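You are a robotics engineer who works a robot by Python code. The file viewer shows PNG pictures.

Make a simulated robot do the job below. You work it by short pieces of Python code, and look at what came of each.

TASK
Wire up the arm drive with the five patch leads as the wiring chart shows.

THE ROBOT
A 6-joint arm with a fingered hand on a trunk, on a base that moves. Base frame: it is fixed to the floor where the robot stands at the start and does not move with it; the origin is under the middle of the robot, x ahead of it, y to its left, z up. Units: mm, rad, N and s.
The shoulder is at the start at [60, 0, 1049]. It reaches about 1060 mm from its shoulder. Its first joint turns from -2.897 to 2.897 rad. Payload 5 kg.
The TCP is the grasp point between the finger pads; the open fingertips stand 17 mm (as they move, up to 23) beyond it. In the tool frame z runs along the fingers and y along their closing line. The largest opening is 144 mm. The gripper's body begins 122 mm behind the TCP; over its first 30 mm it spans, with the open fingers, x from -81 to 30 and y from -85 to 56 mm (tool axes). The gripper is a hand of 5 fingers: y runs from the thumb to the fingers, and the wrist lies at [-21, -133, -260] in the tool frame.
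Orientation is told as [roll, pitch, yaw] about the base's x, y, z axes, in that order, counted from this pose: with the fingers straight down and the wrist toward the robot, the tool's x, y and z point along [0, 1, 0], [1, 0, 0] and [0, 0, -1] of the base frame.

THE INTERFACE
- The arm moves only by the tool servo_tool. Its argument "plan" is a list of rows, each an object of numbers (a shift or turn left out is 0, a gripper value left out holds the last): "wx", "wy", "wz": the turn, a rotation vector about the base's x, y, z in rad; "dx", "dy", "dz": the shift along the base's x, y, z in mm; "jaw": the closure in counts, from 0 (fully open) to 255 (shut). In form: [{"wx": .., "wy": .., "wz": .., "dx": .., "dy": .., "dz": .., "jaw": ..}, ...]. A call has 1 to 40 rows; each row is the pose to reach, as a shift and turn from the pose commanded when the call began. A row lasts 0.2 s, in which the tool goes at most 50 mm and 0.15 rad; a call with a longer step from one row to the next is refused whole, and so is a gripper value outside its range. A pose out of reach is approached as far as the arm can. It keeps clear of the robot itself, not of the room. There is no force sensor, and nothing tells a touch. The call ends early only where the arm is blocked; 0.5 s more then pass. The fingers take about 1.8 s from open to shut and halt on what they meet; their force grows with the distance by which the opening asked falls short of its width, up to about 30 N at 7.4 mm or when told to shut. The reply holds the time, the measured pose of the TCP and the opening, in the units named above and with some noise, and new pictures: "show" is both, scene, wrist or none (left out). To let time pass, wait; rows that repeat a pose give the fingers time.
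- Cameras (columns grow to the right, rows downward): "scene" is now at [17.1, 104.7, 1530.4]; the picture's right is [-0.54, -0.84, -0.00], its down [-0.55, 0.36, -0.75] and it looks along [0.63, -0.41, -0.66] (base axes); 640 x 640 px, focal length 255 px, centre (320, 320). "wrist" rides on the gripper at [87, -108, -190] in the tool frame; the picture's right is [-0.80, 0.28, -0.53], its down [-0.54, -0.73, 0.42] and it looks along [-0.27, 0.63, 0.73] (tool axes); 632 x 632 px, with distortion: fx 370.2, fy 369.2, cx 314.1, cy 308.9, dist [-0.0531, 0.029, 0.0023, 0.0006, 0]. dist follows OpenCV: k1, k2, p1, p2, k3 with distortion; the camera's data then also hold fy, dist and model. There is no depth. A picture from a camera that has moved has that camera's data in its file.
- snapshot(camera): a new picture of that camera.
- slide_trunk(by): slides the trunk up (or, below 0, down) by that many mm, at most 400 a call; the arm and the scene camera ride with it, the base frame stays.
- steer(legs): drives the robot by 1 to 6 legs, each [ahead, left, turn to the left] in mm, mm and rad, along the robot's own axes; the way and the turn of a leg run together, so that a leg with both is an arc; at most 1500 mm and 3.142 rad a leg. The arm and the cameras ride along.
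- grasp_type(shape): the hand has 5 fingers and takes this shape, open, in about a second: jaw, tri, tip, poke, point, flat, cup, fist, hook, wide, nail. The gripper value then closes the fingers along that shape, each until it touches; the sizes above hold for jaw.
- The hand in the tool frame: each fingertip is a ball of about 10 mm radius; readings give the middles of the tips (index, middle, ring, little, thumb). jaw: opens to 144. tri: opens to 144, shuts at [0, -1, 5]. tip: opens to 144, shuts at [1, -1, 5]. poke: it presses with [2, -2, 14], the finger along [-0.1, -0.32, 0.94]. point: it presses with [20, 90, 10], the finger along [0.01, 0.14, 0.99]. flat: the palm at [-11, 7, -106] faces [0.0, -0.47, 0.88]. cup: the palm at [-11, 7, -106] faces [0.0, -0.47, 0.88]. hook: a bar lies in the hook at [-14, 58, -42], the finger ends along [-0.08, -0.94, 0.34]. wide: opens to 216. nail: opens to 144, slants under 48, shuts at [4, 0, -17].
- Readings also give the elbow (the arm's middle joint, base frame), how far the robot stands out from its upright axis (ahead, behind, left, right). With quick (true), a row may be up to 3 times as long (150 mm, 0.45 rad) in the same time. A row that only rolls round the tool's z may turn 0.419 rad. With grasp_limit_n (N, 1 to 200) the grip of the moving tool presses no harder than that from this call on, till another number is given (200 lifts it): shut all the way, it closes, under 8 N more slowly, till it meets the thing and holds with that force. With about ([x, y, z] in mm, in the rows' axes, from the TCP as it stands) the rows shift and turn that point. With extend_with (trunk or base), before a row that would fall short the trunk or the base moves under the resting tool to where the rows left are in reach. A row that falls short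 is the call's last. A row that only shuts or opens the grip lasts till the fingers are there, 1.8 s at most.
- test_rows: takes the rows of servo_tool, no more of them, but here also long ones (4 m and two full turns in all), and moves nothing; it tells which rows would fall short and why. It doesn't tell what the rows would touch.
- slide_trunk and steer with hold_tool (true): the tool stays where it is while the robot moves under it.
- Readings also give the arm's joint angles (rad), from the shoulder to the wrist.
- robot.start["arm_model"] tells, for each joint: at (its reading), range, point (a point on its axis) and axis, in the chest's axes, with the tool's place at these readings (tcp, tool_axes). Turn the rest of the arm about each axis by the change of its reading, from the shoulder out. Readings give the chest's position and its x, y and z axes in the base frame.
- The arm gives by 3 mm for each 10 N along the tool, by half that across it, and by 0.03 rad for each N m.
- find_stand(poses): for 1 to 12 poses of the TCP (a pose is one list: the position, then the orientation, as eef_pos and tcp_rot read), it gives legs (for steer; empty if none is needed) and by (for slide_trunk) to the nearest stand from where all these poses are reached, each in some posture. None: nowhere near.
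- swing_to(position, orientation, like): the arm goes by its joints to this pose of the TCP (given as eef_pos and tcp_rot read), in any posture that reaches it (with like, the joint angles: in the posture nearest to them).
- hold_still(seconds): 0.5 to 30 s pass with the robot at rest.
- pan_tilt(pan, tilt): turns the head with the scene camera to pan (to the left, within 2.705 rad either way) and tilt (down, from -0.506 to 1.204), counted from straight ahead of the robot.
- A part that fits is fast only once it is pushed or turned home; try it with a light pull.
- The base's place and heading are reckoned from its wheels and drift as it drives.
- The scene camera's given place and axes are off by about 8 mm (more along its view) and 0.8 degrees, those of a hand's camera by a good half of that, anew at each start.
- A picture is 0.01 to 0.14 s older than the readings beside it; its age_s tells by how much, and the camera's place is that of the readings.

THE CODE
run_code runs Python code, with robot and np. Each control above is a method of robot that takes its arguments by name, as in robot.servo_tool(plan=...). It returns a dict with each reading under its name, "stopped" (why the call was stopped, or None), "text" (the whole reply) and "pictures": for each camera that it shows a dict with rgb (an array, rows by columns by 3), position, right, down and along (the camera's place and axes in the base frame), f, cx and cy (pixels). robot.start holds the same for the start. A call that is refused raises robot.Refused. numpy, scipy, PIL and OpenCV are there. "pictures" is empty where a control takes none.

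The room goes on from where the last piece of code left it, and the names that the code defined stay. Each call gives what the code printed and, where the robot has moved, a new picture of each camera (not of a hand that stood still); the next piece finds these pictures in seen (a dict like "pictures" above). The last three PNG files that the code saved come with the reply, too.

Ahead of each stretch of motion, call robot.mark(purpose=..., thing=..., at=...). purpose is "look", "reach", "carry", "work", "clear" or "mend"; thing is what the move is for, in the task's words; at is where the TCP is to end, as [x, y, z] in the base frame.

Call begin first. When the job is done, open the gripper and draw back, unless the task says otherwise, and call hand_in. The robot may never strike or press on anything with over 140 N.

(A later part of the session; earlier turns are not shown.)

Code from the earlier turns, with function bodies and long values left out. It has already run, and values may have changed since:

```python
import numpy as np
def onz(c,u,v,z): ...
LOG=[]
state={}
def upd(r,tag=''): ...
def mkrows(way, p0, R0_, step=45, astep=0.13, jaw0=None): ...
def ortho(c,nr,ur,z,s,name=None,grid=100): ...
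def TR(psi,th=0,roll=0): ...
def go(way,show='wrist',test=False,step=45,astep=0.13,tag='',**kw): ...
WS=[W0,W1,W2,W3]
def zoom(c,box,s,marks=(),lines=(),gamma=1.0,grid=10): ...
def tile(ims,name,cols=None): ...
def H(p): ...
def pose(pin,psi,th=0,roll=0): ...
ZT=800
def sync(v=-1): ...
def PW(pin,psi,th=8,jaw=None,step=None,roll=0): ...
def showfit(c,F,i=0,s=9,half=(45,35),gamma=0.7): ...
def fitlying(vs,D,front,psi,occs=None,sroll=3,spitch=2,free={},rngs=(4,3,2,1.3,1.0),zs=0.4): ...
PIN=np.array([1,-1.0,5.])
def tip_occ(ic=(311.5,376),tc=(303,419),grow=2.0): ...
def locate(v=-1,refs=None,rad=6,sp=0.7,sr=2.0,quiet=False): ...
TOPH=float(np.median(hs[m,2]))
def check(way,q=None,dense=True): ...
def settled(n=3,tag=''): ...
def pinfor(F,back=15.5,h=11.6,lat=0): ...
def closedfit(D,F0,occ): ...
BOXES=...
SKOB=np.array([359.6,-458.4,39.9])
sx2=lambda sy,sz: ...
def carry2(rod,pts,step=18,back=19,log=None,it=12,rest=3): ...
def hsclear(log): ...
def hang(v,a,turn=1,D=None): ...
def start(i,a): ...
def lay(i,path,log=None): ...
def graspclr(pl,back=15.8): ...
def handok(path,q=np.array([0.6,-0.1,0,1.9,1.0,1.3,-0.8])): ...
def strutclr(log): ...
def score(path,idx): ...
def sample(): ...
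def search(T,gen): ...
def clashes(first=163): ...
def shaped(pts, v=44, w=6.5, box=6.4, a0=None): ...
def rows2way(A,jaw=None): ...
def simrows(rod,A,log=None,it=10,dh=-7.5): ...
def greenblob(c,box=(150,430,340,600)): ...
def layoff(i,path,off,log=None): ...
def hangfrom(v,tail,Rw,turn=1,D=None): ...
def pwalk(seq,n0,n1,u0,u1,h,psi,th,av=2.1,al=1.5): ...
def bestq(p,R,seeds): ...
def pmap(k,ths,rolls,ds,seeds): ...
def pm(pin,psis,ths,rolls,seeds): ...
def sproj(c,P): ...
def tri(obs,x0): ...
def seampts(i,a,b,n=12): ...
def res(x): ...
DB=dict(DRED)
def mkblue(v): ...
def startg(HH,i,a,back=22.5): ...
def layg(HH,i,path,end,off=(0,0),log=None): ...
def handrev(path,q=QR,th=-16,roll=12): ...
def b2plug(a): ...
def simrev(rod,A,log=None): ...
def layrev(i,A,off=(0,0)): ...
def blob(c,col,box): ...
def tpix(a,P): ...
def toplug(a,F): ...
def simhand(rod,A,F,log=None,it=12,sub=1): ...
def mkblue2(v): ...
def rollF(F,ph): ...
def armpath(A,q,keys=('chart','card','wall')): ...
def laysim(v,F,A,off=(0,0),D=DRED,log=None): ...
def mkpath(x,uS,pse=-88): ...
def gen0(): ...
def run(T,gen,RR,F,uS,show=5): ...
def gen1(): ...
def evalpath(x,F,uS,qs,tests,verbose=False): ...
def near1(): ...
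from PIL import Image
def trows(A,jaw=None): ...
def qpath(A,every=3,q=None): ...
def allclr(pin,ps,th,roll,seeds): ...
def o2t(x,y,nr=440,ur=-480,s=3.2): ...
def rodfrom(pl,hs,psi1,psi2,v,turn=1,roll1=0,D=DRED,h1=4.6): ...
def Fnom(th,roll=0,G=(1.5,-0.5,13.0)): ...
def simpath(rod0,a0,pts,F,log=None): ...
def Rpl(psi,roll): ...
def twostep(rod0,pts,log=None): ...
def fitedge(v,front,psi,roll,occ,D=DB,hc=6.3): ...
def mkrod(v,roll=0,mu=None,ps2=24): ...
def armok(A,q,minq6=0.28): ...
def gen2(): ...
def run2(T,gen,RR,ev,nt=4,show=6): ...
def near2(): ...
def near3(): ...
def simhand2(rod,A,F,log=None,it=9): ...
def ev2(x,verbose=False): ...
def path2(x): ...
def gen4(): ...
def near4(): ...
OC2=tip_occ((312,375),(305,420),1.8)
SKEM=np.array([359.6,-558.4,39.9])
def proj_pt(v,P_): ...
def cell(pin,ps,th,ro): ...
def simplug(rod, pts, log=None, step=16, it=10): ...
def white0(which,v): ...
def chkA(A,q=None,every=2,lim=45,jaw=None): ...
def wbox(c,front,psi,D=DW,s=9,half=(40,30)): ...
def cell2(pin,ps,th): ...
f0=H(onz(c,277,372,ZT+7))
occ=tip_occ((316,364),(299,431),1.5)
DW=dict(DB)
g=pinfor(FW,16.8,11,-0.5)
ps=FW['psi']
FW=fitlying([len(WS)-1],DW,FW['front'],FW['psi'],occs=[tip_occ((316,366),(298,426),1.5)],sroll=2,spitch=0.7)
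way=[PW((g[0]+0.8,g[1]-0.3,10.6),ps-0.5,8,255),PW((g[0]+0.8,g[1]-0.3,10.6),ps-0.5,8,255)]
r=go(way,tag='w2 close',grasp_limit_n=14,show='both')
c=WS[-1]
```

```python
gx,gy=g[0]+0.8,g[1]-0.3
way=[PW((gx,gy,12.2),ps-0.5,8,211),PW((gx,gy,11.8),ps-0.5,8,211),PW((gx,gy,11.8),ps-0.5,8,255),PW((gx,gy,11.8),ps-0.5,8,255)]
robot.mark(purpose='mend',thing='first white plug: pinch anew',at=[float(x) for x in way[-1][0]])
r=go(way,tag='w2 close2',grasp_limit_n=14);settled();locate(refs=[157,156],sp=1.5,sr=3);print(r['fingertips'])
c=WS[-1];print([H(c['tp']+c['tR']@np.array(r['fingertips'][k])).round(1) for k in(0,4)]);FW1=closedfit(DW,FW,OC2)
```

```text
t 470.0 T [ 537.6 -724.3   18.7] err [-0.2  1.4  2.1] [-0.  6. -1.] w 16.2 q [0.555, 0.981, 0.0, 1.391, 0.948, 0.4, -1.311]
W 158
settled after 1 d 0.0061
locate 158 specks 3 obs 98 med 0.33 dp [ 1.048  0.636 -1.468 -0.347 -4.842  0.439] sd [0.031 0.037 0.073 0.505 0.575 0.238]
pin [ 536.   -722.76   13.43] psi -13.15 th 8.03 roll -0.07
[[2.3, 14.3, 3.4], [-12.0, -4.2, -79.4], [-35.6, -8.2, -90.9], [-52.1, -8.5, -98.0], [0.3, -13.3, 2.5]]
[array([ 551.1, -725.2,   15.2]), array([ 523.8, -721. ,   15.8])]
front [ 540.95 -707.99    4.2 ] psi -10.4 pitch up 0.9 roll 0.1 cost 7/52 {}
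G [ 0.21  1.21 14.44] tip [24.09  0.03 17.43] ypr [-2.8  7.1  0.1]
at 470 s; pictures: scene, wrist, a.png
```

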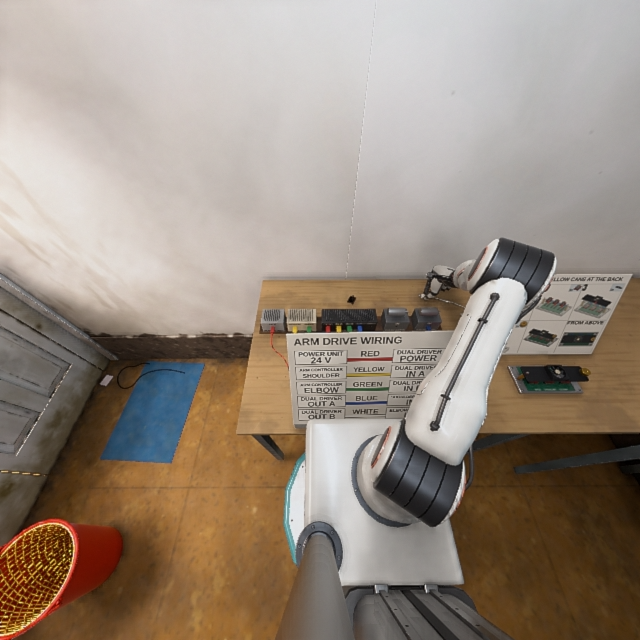

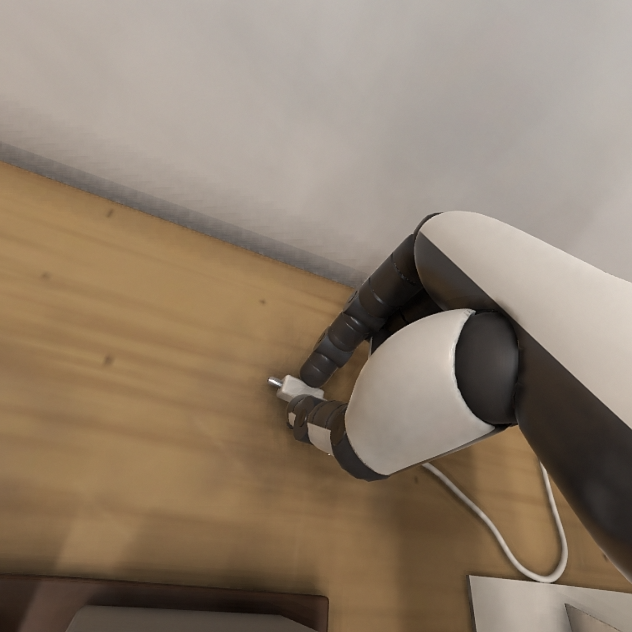

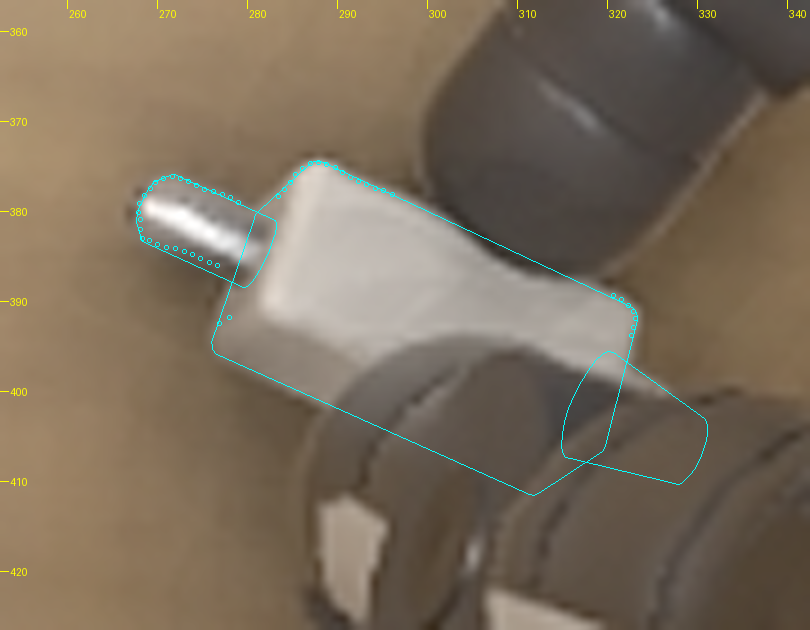

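```python
way=[PW((gx,gy,14),ps-0.5,8,198),PW((gx,gy,13),ps-0.5,8,207),PW((gx,gy,11.5),ps-0.5,8,207),PW((gx,gy,11.5),ps-0.5,8,207)]
r=go(way,tag='w2 reopen',grasp_limit_n=22);settled();locate(refs=[156,157],sp=1.5,sr=3);print(r['fingertips'])
c=WS[-1];print([H(c['tp']+c['tR']@np.array(r['fingertips'][k])).round(1) for k in(0,4)]);FW=fitlying([len(WS)-1],DW,FW['front'],FW['psi'],occs=[tip_occ((316,366),(298,426),1.5)],sroll=2,spitch=0.7);showfit(c,FW).save('a.png');print(pinfor(FW,16.8,11,-0.5))
```

```text
t 471.3 T [ 537.3 -724.4   18.3] err [-0.5  1.3  2. ] [-0.  6. -1.] w 25.1 q [0.557, 0.983, 0.0, 1.391, 0.949, 0.4, -1.312]
W 159
settled after 1 d 0.0027
locate 159 specks 3 obs 104 med 0.36 dp [ 1.156  0.65  -1.557 -0.167 -4.527  0.354] sd [0.03  0.036 0.07  0.49  0.556 0.224]
pin [ 535.83 -722.93   12.92] psi -13.15 th 8.04 roll -0.10
[[-0.3, 22.4, 5.3], [-12.3, -5.0, -75.2], [-35.6, -9.7, -84.4], [-51.5, -10.6, -92.0], [0.7, -23.9, 3.9]]
[array([ 558.3, -729.5,   12.4]), array([ 513.4, -718.2,   14. ])]
front [ 540.57 -708.71    4.22] psi -11.1 pitch up 0.3 roll 2.2 cost 13/104 {}
[ 536.856 -725.103   11.   ]
at 471 s; pictures: scene, wrist, a.png
```

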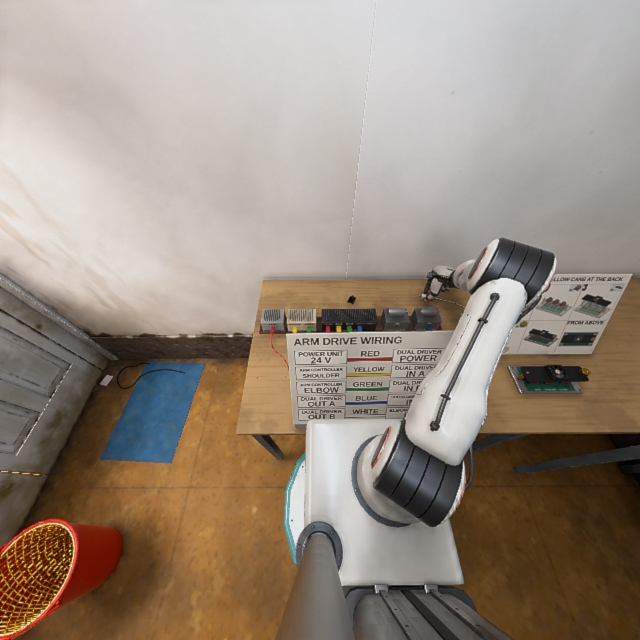

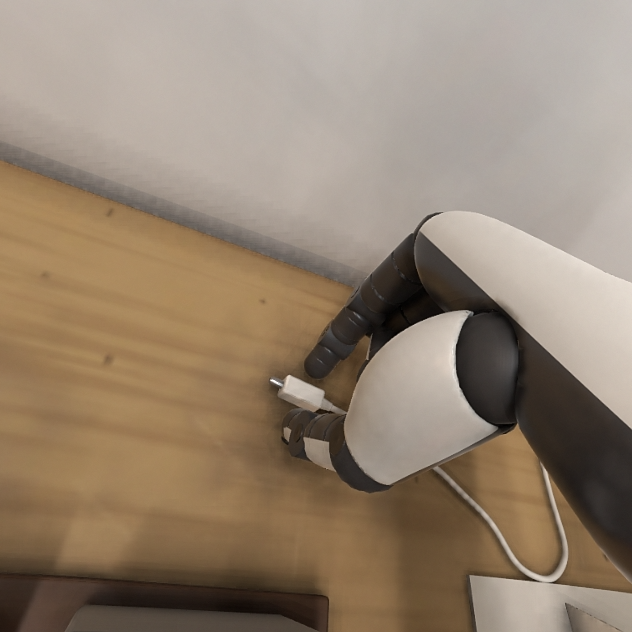

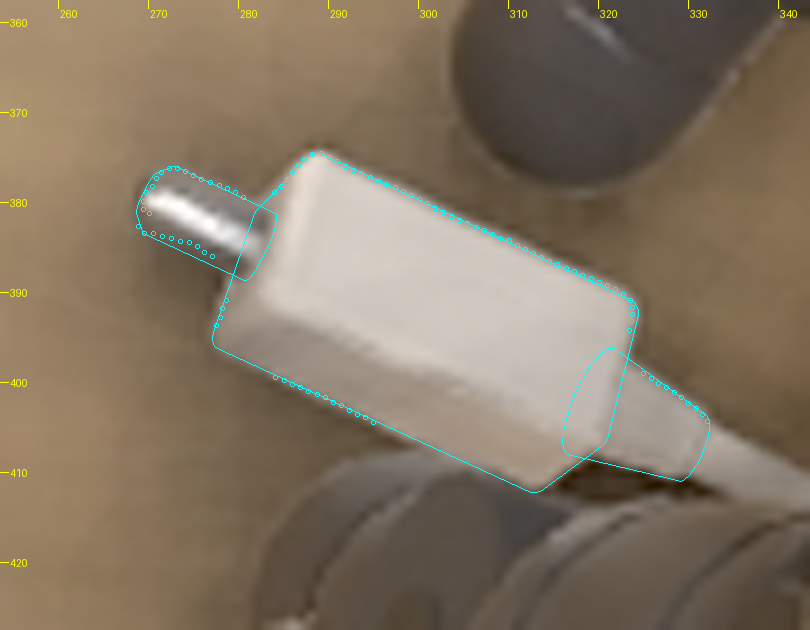

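```python
way=[PW((gx+0.7,gy-2.3,11.5),-12,8,207),PW((gx+0.7,gy-2.3,11.5),-12,8,207),PW((gx+0.7,gy-2.3,11.5),-12,8,255),PW((gx+0.7,gy-2.3,11.5),-12,8,255)]
r=go(way,tag='w2 close3',grasp_limit_n=22);settled();locate(refs=[159,156],sp=1.5,sr=3);print(r['fingertips'])
c=WS[-1];print([H(c['tp']+c['tR']@np.array(r['fingertips'][k])).round(1) for k in(0,4)]);FW1=closedfit(DW,FW,OC2)
```

```text
t 473.7 T [ 537.7 -727.7   18.3] err [-1.1  0.4  2. ] [-1.  7. -3.] w 5.9 q [0.562, 0.993, 0.0, 1.37, 0.923, 0.422, -1.314]
W 160
settled after 13 d 0.0087
locate 160 specks 3 obs 57 med 0.97 dp [-0.366  1.117 -0.047 -5.585 -7.532 -0.906] sd [0.058 0.055 0.115 0.848 0.86  0.418]
pin [ 536.96 -725.43   12.32] psi -12.25 th 7.76 roll 0.09
[[9.8, 7.8, 4.3], [-12.4, -5.7, -79.9], [-35.1, -8.9, -89.6], [-52.1, -9.1, -97.9], [-12.9, -5.6, -0.6]]
[array([ 547.4, -718.9,   14.2]), array([ 529.4, -738.7,   16. ])]
Traceback (most recent call last):
  File "code108", line 9, in closedfit
    Fl=fitlying([len(WS)-1],D,F0['front'],F0['psi'],occs=[occ]);c=WS[-1]
  File "code41", line 18, in fitlying
    F=fitplug(views,D,B(front[0],front[1],CAL['zt']-ZT+D['H']/2),Rplug(psi),[5,5,zs],[sroll,spitch,15],free=free,rngs=rngs)
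  File "code30", line 61, in fitplug
    s=least_squares(f,x,diff_step=None,x_scale=1.0,method='lm');x=s.x
  File "code30", line 60, in f
    return np.r_[np.concatenate(res),x[:3]/sp,x[3:6]/sr,x[6:]/[free[k] for k in keys],extra(DD,p,R) if extra else []]
                 ~~~~~~~~~~~~~~^^^^^
ValueError: need at least one array to concatenate
at 474 s; pictures: scene, wrist
```

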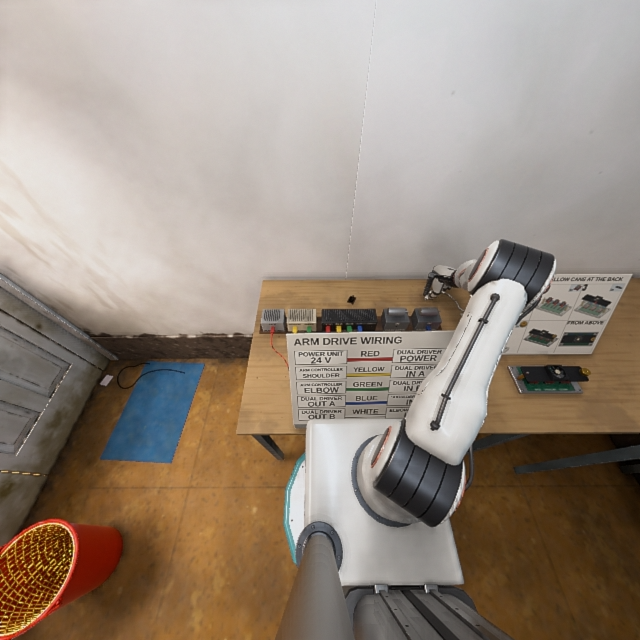

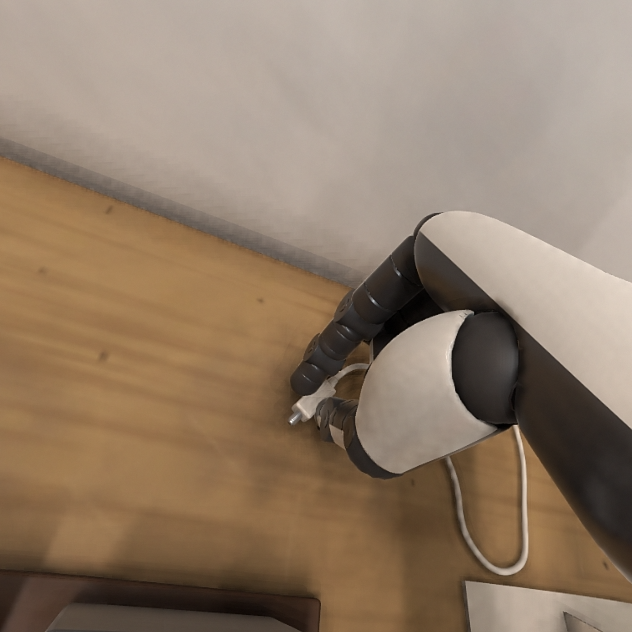

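```python
import inspect
from PIL import Image
Image.fromarray(WS[-1]['rgb']).save('a.png')
r=robot.snapshot(camera='scene');Image.fromarray(r['pictures']['scene']['rgb']).save('b.png')
```

```text
at 474 s; pictures: a.png, b.png
```

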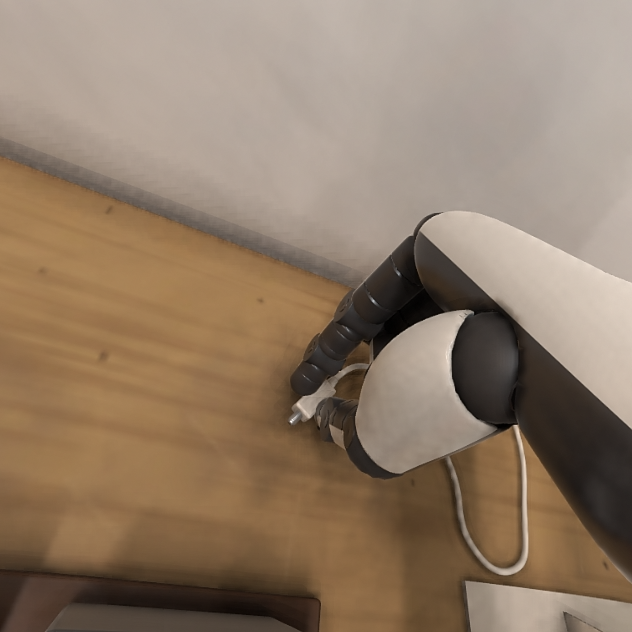

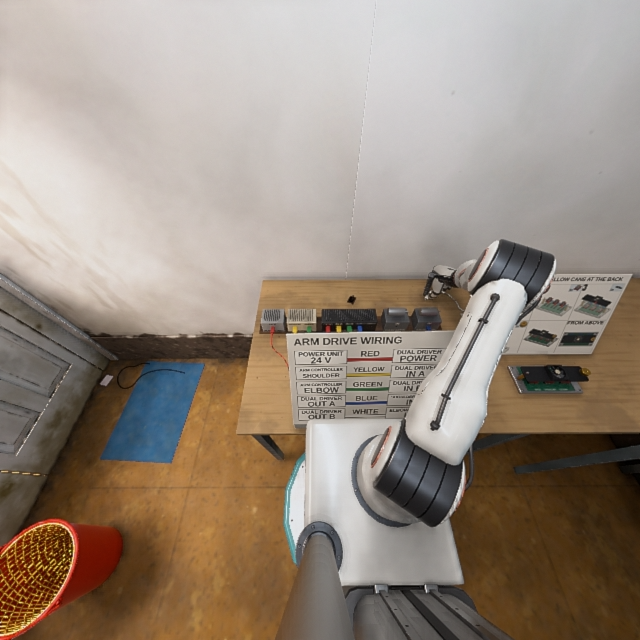

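```python
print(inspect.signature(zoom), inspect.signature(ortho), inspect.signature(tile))
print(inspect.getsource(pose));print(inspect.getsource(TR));print(PIN)
c=WS[-1]
Image.fromarray(c['rgb'][330:470,250:390]).resize((840,840),Image.BICUBIC).save('a.png')
for i in range(152,161):
    r=WS[i]['r'];print(i,WS[i]['tag'],r['width'],r['fingertips'][0],r['fingertips'][4],H(np.array(r['eef_pos'])).round(1))
```

```text
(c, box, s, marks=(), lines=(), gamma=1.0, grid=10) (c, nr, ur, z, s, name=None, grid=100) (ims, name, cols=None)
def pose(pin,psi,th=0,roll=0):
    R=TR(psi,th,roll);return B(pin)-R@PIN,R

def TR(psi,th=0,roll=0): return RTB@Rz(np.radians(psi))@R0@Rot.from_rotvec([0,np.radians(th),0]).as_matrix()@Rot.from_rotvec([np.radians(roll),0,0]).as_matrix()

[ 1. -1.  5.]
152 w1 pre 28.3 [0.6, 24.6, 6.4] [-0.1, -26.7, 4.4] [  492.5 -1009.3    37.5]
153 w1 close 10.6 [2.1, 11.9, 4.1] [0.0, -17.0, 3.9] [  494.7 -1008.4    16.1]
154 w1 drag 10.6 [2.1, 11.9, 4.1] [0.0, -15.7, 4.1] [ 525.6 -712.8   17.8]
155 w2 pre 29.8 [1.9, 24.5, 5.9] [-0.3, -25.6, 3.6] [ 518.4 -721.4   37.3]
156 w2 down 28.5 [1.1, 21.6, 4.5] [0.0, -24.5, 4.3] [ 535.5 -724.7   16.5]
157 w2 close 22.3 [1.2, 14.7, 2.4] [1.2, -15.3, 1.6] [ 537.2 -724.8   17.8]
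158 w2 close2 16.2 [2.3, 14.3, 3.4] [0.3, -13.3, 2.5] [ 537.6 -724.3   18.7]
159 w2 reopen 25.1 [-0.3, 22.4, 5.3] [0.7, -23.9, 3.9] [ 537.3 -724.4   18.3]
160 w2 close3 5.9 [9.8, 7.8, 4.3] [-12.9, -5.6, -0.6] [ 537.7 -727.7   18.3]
at 474 s; pictures: a.png
```

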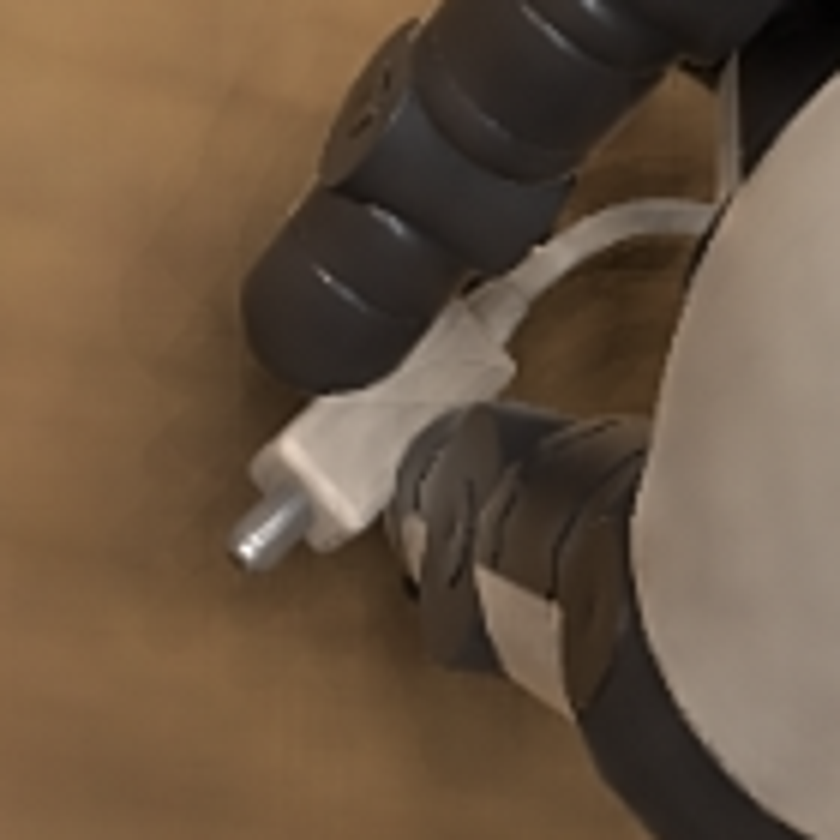

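```python
pinc=H(state['pc']+state['Rc']@PIN);print(pinc)
robot.mark(purpose='mend',thing='white patch lead plug',at=[float(x) for x in state['pc']+[0,0,1.5]])
p=state['pc']+np.array([0,0,1.5]);R=state['Rc']
r=go([(p,R,255,50)]*1+[(p,R,255,50)]*2,tag='w2 ease',grasp_limit_n=7)
print(r['fingertips'][0],r['fingertips'][4]);c=settled()
Image.fromarray(c['rgb'][330:470,250:390]).resize((840,840),Image.BICUBIC).save('a.png')
```

```text
[ 538.143 -726.048   11.5  ]
t 475.4 T [ 536.6 -728.2   19.7] err [-2.2  0.1  1.9] [-1.  7. -2.] w 1.1 q [0.562, 0.99, 0.0, 1.372, 0.915, 0.424, -1.307]
W 161
[2.1, 8.4, 5.9] [-13.4, -15.6, 2.3]
settled after 1 d 0.0057
at 476 s; pictures: scene, wrist, a.png
```

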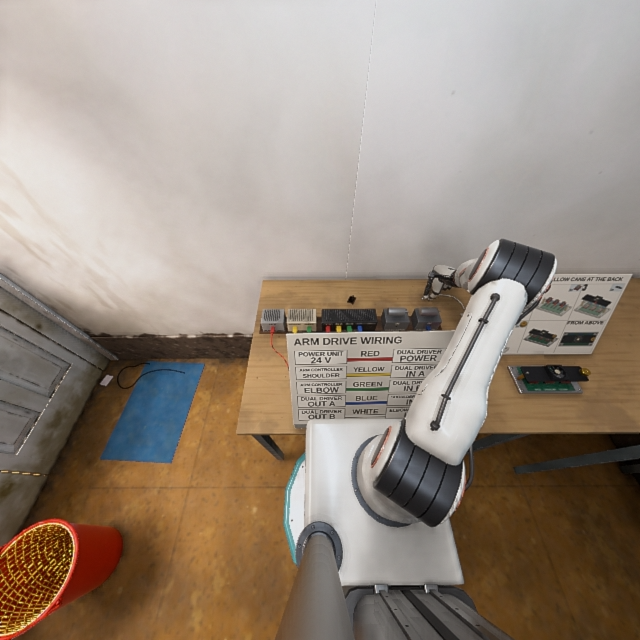

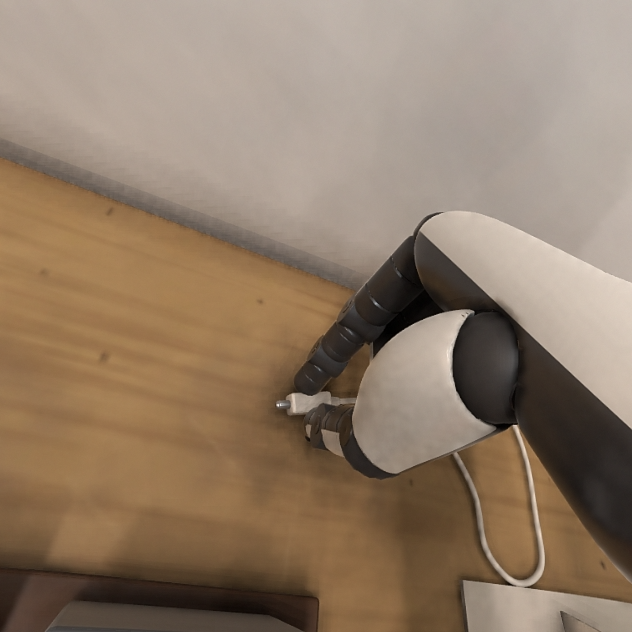

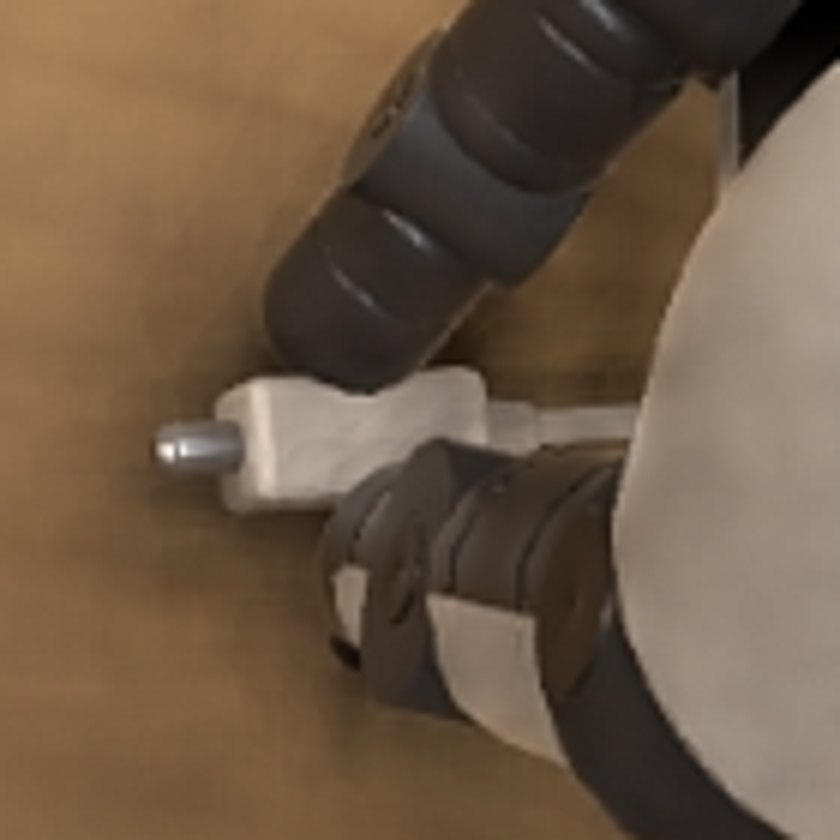

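```python
for i in range(140,152):
    r_=WS[i]['r'];print(i,WS[i]['tag'],r_['width'],r_['fingertips'][0],r_['fingertips'][4],H(np.array(r_['eef_pos'])).round(1))
p=state['pc'].copy();R=state['Rc']
robot.mark(purpose='mend',thing='white patch lead plug',at=[float(x) for x in p+[0,0,12]])
r=go([(p+[0,0,-0.7],R,215,50),(p+[0,0,0],R,202,50),(p+[0,0,12],R,202,50)],tag='w3 pre',grasp_limit_n=14)
print(r['fingertips'][0],r['fingertips'][4]);c=settled()
Image.fromarray(c['rgb'][330:470,250:390]).resize((840,840),Image.BICUBIC).save('a.png')
```

```text
140 b3 in1 9.3 [2.3, 12.6, 6.3] [-1.2, -15.3, 3.9] [ 335.  -419.1   52.4]
141 b3 in2 9.8 [2.0, 12.5, 5.8] [-2.4, -14.9, 2.8] [ 339.5 -419.3   54. ]
142 b3 in3 8.3 [1.4, 12.7, 6.3] [-1.4, -15.4, 4.0] [ 342.5 -418.4   51.6]
143 b3 pull 8.2 [1.4, 12.7, 6.3] [0.8, -15.6, 3.6] [ 340.5 -418.9   51.7]
144 b3 home 8.1 [1.4, 12.7, 6.3] [0.5, -14.7, 4.3] [ 340.8 -419.    51.6]
145 b4 pre 28.5 [1.2, 23.2, 5.9] [0.0, -25.4, 3.4] [ 265.6 -512.7   35.7]
146 b4 close 7.4 [0.5, 13.3, 6.4] [0.2, -15.7, 4.9] [ 263.  -512.6   17. ]
147 b4 front 7.4 [0.5, 13.3, 6.4] [0.2, -15.7, 4.9] [ 324.2 -677.3   53. ]
148 b4 in1 6.7 [0.5, 13.3, 6.4] [-0.5, -16.1, 3.1] [ 334.5 -678.8   51.1]
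149 b4 in2 7.6 [1.5, 14.3, 5.8] [-0.2, -14.5, 4.5] [ 340.9 -677.7   52.2]
150 b4 pull 7.8 [1.6, 12.6, 6.1] [-0.1, -15.0, 4.3] [ 339.4 -678.7   52.5]
151 b4 open 26.8 [0.4, 23.7, 5.9] [0.7, -24.6, 4.0] [ 336.3 -679.5   64.3]
t 477.8 T [ 538.8 -727.9   30.1] err [ 0.  -0.   0.3] [-1.  7. -3.] w 29.6 q [0.56, 0.969, 0.0, 1.381, 0.89, 0.429, -1.283]
W 162
[0.3, 24.6, 5.5] [-0.7, -25.7, 3.8]
settled after 1 d 0.0030
at 478 s; pictures: scene, wrist, a.png
```

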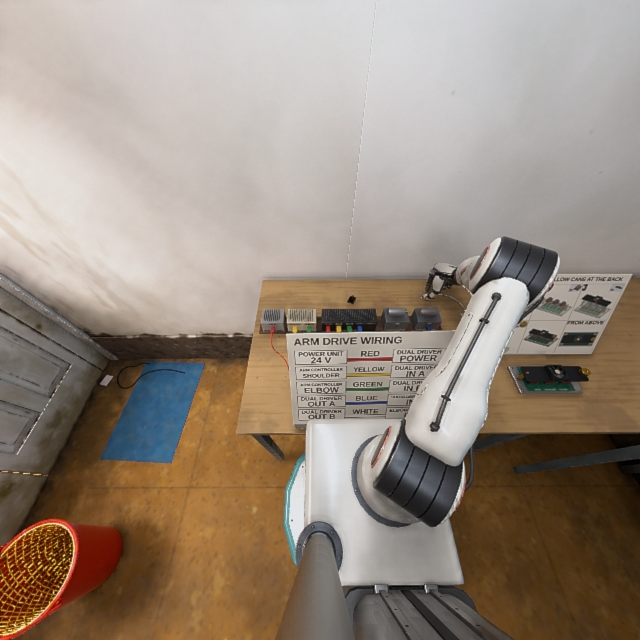

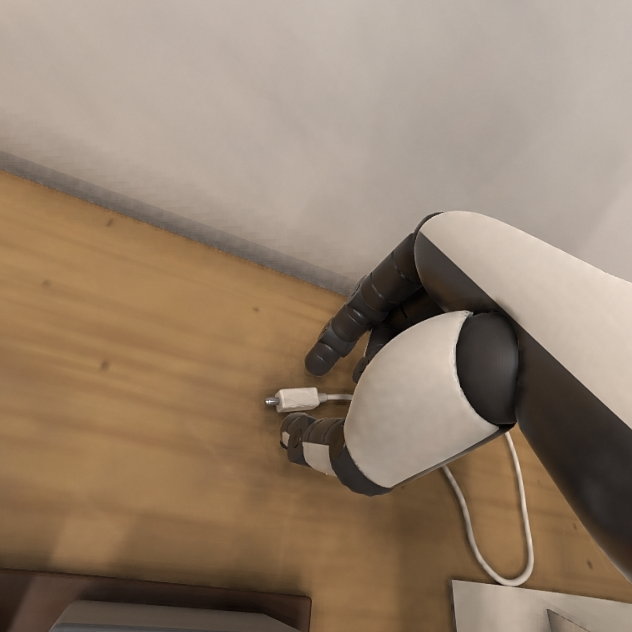

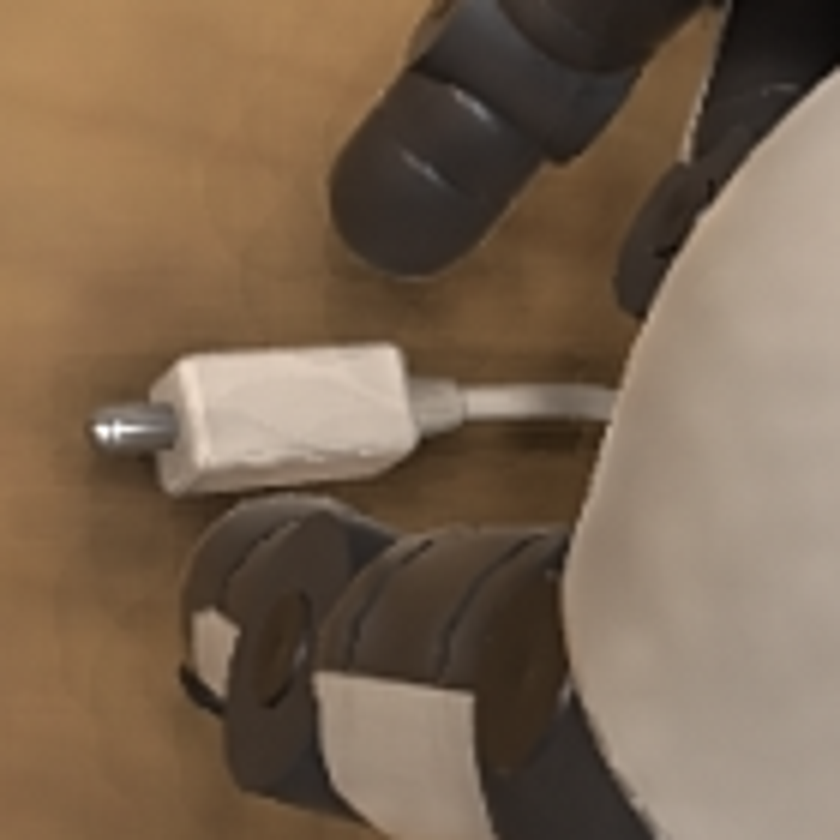

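```python
locate(refs=[155,156,159,117,118]);sync()
c=WS[-1]
a=H(onz(c,281,400,ZT+5));b=H(onz(c,319,397,ZT+5));print(a,b)
ps=np.degrees(np.arctan2(a[1]-b[1],a[0]-b[0]))-90;print(ps)
FW=fitlying([len(WS)-1],DW,a,ps,occs=[tip_occ((316,366),(298,426),1.5)])
showfit(c,FW,0,s=9).save('a.png')
```

```text
locate 162 specks 4 obs 75 med 0.69 dp [ 0.442 -0.652 -0.139 -1.824 -3.483  1.591] sd [0.077 0.064 0.16  0.974 1.052 0.53 ]
pin [ 537.1  -724.95   25.36] psi -12.23 th 7.81 roll -0.17
[ 536.161 -714.96     5.   ] [ 545.369 -742.25     5.   ]
18.644717687675538
front [ 535.87 -713.54    4.23] psi 19.1 pitch up 2.8 roll 0.4 cost 14/94 {}
at 478 s; pictures: a.png
```

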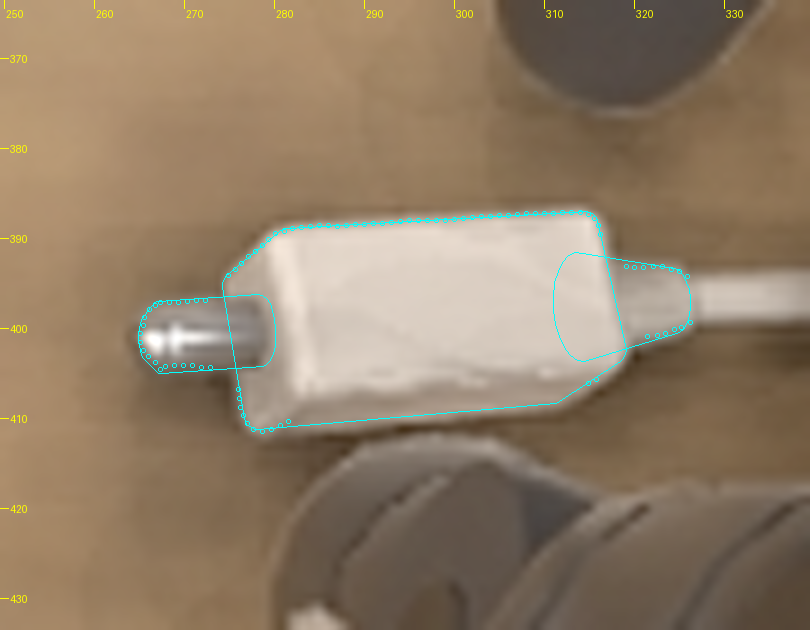

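```python
print(type(LOG),len(LOG));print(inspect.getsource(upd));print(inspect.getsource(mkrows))
for e in LOG[-22:]:
    print({k:(v if not isinstance(v,np.ndarray) else v.round(1)) for k,v in e.items() if k in('tag','t','time_s','width','eef_pos')} if isinstance(e,dict) else str(e)[:200])
import linecache
ks=[k for k in linecache.cache if 'b4 close' in ''.join(linecache.cache[k][2] if len(linecache.cache[k])>2 else [])]
print(ks)
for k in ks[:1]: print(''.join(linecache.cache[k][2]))
pin=pinfor(FW,16.8,11,-0.5);print(pin)
A=np.array([[*pin[:2],25,-12,8,0],[*pin[:2],22,5,8,0],[*pin[:2],18,19,8,0],[*pin,19,8,0]]);chkA(A,every=1)
```

```text
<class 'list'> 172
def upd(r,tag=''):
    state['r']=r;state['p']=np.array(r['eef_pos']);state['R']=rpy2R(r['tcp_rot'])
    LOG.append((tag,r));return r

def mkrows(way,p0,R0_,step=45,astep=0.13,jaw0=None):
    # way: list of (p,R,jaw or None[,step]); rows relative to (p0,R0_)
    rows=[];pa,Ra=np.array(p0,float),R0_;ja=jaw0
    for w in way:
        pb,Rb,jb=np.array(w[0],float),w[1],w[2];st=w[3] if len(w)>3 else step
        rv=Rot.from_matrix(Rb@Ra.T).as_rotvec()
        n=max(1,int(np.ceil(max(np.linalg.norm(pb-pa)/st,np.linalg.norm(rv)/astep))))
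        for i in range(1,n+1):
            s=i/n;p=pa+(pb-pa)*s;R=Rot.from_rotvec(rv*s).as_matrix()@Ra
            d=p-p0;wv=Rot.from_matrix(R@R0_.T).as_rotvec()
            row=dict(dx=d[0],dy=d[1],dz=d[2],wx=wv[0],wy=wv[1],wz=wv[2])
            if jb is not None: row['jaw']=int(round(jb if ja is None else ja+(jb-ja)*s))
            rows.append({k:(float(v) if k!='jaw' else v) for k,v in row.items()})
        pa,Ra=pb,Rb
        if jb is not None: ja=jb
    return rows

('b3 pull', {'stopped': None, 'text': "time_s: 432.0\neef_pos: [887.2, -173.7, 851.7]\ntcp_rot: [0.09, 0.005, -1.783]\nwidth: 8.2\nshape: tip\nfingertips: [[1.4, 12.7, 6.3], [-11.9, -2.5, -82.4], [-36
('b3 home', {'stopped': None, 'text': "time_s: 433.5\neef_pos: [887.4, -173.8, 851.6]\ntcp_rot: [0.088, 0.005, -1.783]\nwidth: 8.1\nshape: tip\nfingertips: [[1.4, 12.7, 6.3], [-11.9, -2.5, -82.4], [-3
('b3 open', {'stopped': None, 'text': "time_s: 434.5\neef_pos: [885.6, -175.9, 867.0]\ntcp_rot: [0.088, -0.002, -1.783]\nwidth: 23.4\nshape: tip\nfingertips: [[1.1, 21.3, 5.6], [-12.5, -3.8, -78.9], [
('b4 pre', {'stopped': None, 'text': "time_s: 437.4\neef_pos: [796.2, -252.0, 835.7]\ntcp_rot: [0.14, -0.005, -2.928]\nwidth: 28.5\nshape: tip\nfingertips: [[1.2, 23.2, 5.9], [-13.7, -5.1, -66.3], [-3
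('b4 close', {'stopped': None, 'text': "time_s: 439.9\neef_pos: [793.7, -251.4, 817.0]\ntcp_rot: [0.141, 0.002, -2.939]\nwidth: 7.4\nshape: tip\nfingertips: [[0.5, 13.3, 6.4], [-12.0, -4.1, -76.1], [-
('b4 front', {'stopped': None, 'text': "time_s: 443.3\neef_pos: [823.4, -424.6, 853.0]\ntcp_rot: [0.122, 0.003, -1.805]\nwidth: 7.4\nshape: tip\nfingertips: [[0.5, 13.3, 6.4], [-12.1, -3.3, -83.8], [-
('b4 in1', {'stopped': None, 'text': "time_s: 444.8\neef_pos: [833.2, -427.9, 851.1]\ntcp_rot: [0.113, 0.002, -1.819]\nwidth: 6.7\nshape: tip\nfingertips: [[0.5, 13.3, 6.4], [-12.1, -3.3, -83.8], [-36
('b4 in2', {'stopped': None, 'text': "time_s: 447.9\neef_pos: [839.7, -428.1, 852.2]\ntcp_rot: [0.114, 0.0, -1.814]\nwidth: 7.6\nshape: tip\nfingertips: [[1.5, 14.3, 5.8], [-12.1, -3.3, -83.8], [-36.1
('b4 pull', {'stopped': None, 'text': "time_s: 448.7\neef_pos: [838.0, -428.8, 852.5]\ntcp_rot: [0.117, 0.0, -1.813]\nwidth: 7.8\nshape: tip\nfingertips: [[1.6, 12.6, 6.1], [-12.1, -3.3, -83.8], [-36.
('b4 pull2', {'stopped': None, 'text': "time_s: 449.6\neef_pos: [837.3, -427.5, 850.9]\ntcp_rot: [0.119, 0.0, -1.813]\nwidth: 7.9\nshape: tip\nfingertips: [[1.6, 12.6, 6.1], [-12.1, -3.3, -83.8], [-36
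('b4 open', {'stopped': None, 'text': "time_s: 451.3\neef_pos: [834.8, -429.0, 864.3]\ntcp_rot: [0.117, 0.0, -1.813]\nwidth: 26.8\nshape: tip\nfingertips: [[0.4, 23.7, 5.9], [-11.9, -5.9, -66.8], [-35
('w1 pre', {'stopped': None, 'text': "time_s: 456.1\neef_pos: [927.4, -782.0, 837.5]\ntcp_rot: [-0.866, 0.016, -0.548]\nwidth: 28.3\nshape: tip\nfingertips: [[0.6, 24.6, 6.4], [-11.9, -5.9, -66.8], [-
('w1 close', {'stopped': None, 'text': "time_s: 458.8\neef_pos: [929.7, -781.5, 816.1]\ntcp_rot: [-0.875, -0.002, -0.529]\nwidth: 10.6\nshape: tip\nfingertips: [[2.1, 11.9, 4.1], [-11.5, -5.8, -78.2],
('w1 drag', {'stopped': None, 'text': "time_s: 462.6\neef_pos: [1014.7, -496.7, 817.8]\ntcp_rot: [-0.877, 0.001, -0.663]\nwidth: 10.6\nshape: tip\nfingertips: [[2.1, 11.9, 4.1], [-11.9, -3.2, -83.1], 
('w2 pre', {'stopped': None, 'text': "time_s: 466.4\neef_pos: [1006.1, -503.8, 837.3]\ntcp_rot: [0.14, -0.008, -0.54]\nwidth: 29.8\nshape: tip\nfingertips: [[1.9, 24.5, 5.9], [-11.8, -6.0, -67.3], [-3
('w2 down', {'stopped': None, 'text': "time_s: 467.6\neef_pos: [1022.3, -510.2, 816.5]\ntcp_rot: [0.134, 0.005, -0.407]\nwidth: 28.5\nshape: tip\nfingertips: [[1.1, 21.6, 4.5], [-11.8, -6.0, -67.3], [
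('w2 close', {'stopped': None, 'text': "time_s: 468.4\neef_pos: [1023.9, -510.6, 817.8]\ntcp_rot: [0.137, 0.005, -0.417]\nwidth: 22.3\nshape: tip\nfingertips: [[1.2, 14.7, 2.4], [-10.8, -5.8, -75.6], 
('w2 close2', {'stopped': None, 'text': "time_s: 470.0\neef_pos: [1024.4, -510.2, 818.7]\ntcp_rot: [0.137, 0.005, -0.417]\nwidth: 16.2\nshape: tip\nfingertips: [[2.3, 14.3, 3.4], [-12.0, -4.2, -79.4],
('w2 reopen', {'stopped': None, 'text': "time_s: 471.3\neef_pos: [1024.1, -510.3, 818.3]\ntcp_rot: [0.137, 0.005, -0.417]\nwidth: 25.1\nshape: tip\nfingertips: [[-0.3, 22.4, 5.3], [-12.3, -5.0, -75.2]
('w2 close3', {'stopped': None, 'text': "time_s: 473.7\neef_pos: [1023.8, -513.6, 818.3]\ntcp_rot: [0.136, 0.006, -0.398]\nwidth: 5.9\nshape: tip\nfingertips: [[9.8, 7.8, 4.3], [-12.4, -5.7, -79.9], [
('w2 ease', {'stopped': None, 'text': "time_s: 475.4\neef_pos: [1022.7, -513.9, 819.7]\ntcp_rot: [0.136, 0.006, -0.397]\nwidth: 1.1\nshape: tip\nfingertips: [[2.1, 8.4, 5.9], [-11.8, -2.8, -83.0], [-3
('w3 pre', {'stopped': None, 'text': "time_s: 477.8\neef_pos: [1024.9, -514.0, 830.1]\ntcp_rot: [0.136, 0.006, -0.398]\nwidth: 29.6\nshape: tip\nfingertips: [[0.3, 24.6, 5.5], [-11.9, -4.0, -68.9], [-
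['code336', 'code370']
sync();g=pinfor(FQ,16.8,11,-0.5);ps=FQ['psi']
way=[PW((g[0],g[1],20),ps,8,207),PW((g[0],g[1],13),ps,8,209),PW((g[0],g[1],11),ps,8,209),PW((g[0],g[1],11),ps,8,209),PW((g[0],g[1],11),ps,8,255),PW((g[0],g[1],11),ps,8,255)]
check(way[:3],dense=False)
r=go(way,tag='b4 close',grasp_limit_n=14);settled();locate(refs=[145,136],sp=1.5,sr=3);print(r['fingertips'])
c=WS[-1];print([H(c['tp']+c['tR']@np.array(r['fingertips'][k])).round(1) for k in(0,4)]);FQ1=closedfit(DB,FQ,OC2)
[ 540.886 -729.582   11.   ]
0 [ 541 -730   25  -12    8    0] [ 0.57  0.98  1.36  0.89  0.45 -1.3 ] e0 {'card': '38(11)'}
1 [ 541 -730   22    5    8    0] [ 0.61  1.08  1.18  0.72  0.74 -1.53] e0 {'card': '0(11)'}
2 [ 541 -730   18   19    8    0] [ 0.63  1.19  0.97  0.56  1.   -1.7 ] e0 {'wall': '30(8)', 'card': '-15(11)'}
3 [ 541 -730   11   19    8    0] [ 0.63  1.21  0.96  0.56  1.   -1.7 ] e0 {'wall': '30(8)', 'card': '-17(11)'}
at 478 s; pictures: none, as the robot has not moved
```

```python
print(BOXES);print(TOPH,SKOB,SKEM)
for th in (8,4,2,0,-3):
    print('th',th);chkA(np.array([[*pin,19,th,0]]),q=np.array([0.6,1.1,0,1.1,0.6,0.9,-1.6]))
```

```text
[(array([ 359.6, -484. ,  -50. ]), array([425., -50.,  72.])), (array([ 359.6, -602.7,  -50. ]), array([ 425. , -514.3,   68. ])), (array([ 359.6, -722.7,  -50. ]), array([ 425. , -634.5,   68. ])), (array([ 377., -588.,  -50.]), array([ 408., -526.,   99.])), (array([ 377., -708.,  -50.]), array([ 408., -646.,   99.])), (array([ 353.5, -748. ,  -50. ]), array([431. , -35. ,  10.3])), (array([   0., -607.,  -50.]), array([ 199. , -186. ,    1.3])), (array([ 205., -805.,  -50.]), array([ 308., -668.,   28.])), (array([  655., -1500.,   -50.]), array([ 900.,  200., 2000.])), (array([  250., -1270.,   -50.]), array([ 448. , -845.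 ,    1.3])), (array([  250., -1270.,   -50.]), array([ 330., -848.,  130.])), (array([ 300., -945.,  -50.]), array([ 432., -930.,   30.])), (array([ 320., -685.,  -50.]), array([ 360., -672.,   46.]))]
73.97429775089091 [ 359.6 -458.4   39.9] [ 359.6 -558.4   39.9]
th 8
0 [ 541 -730   11   19    8    0] [ 0.63  1.21  0.96  0.56  1.   -1.7 ] e0 {'wall': '30(8)', 'card': '-17(11)'}
th 4
0 [ 541 -730   11   19    4    0] [ 0.61  1.15  1.06  0.62  0.89 -1.74] e0 {'wall': '32(8)', 'card': '-8(11)'}
th 2
0 [ 541 -730   11   19    2    0] [ 0.6   1.12  1.11  0.65  0.83 -1.76] e0 {'wall': '34(8)', 'card': '-1(11)'}
th 0
0 [ 541 -730   11   19    0    0] [ 0.6   1.1   1.15  0.69  0.78 -1.79] e0 {'wall': '35(8)', 'card': '6(11)'}
th -3
0 [ 541 -730   11   19   -3    0] [ 0.58  1.07  1.22  0.74  0.7  -1.83] e0 {'wall': '37(8)', 'card': '18(11)'}
at 478 s; pictures: none, as the robot has not moved
```

```python
Image.fromarray(WS[144]['rgb'][250:560,150:460]).resize((930,930),Image.BICUBIC).save('a.png')
Image.fromarray(WS[138]['rgb']).save('b.png')
Image.fromarray(WS[151]['rgb']).save('c.png')
```

```text
at 478 s; pictures: a.png, b.png, c.png
```

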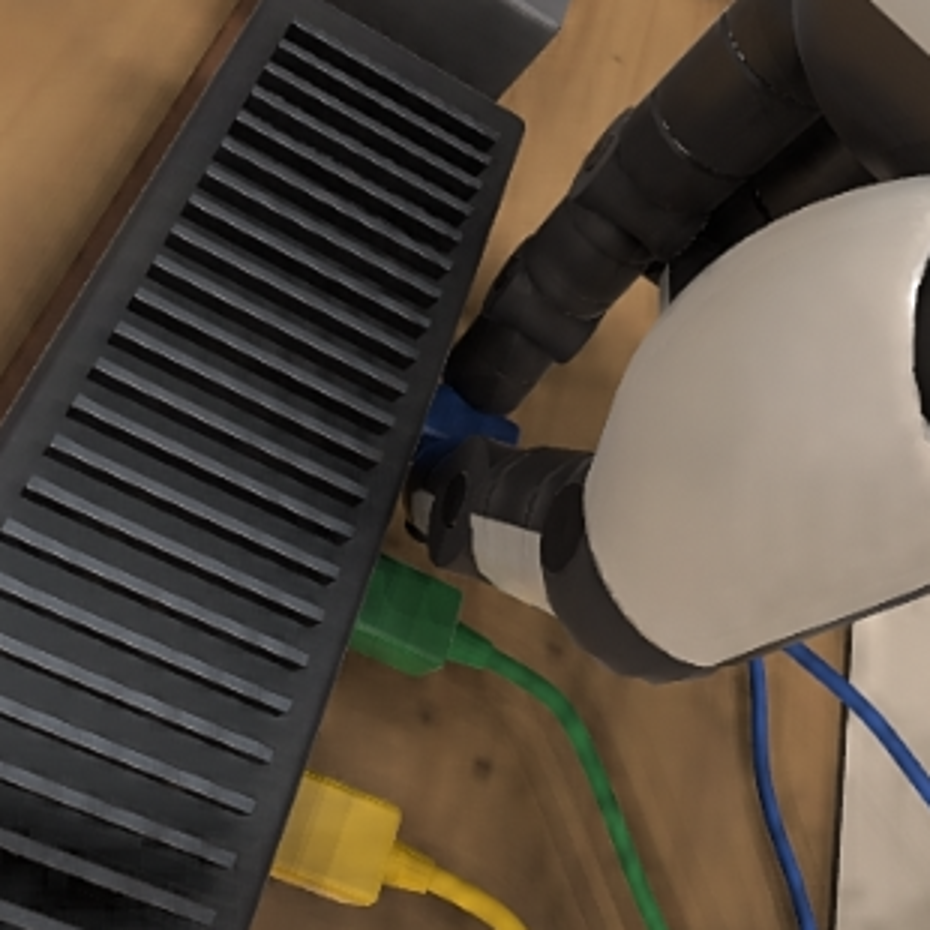

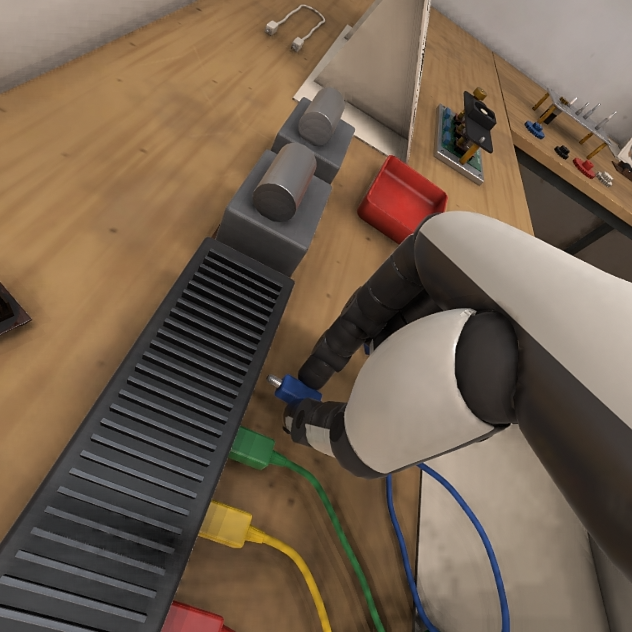

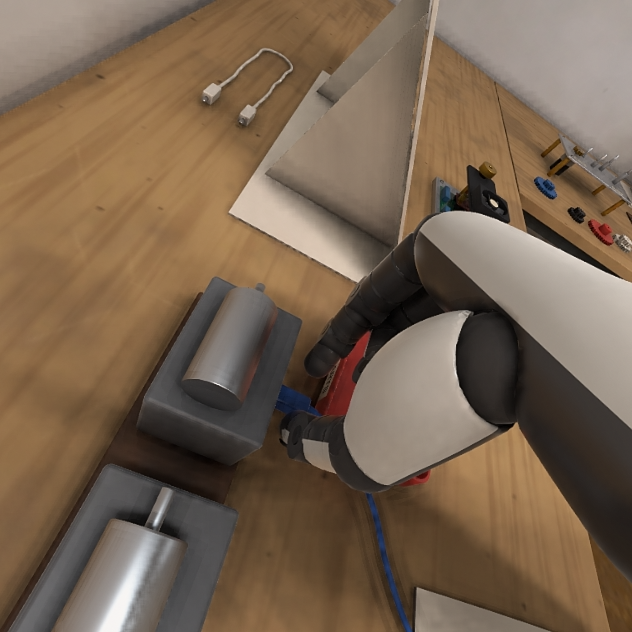

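```python
way=[PW((543,-725,19),-12,8,202),PW((543,-725,12.8),-12,8,202),PW((553,-722.3,12.8),-12,8,202),PW((563.5,-719.5,12.8),-12,8,202),PW((563.5,-719.5,12.8),-12,8,202),PW((556,-724,17),-11,8,203),PW((551,-729,25),-10,8,204)]
check(way,dense=False)
robot.mark(purpose='mend',thing='white patch lead plug',at=[float(x) for x in way[-1][0]])
r=go(way,tag='w3 nudge');c=settled();locate(refs=[162,155,159]);sync()
Image.fromarray(c['rgb'][330:470,250:390]).resize((840,840),Image.BICUBIC).save('a.png')
```

```text
[ 543. -725.   19.] [ 0.57  0.99  0.    1.36  0.91  0.43 -1.31] err 0 {'card': '42(11)'}
[ 543. -725.   13.] [ 0.57  1.01  0.    1.35  0.93  0.43 -1.33] err 0 {'card': '42(11)'}
[ 553. -722.   13.] [ 0.55  1.02  0.    1.32  0.89  0.43 -1.27] err 0 {'wall': '40(5)', 'card': '44(11)'}
[ 563. -719.   13.] [ 0.54  1.04  0.    1.28  0.84  0.44 -1.22] err 0 {'wall': '30(5)'}
[ 563. -719.   13.] [ 0.54  1.04  0.    1.28  0.84  0.44 -1.22] err 0 {'wall': '30(5)'}
[ 556. -724.   17.] [ 0.56  1.03  0.    1.3   0.85  0.46 -1.26] err 0 {'wall': '37(5)', 'card': '41(11)'}
[ 551. -729.   25.] [ 0.57  1.01  0.    1.3   0.83  0.49 -1.28] err 0 {'wall': '42(5)', 'card': '35(11)'}
t 479.6 T [ 550.5 -731.4   29.9] err [-1.3 -0.3  0.1] [-1.  2.  5.] w 29.7 q [0.564, 1.011, 0.0, 1.3, 0.826, 0.489, -1.276]
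W 163
settled after 1 d 0.0024
locate 163 specks 4 obs 58 med 0.41 dp [-0.687  1.018  0.333 -0.833  0.659 -0.086] sd [0.117 0.098 0.173 1.235 1.65  0.604]
pin [ 550.48 -729.22   25.56] psi -9.67 th 7.95 roll -0.03
at 480 s; pictures: scene, wrist, a.png
```

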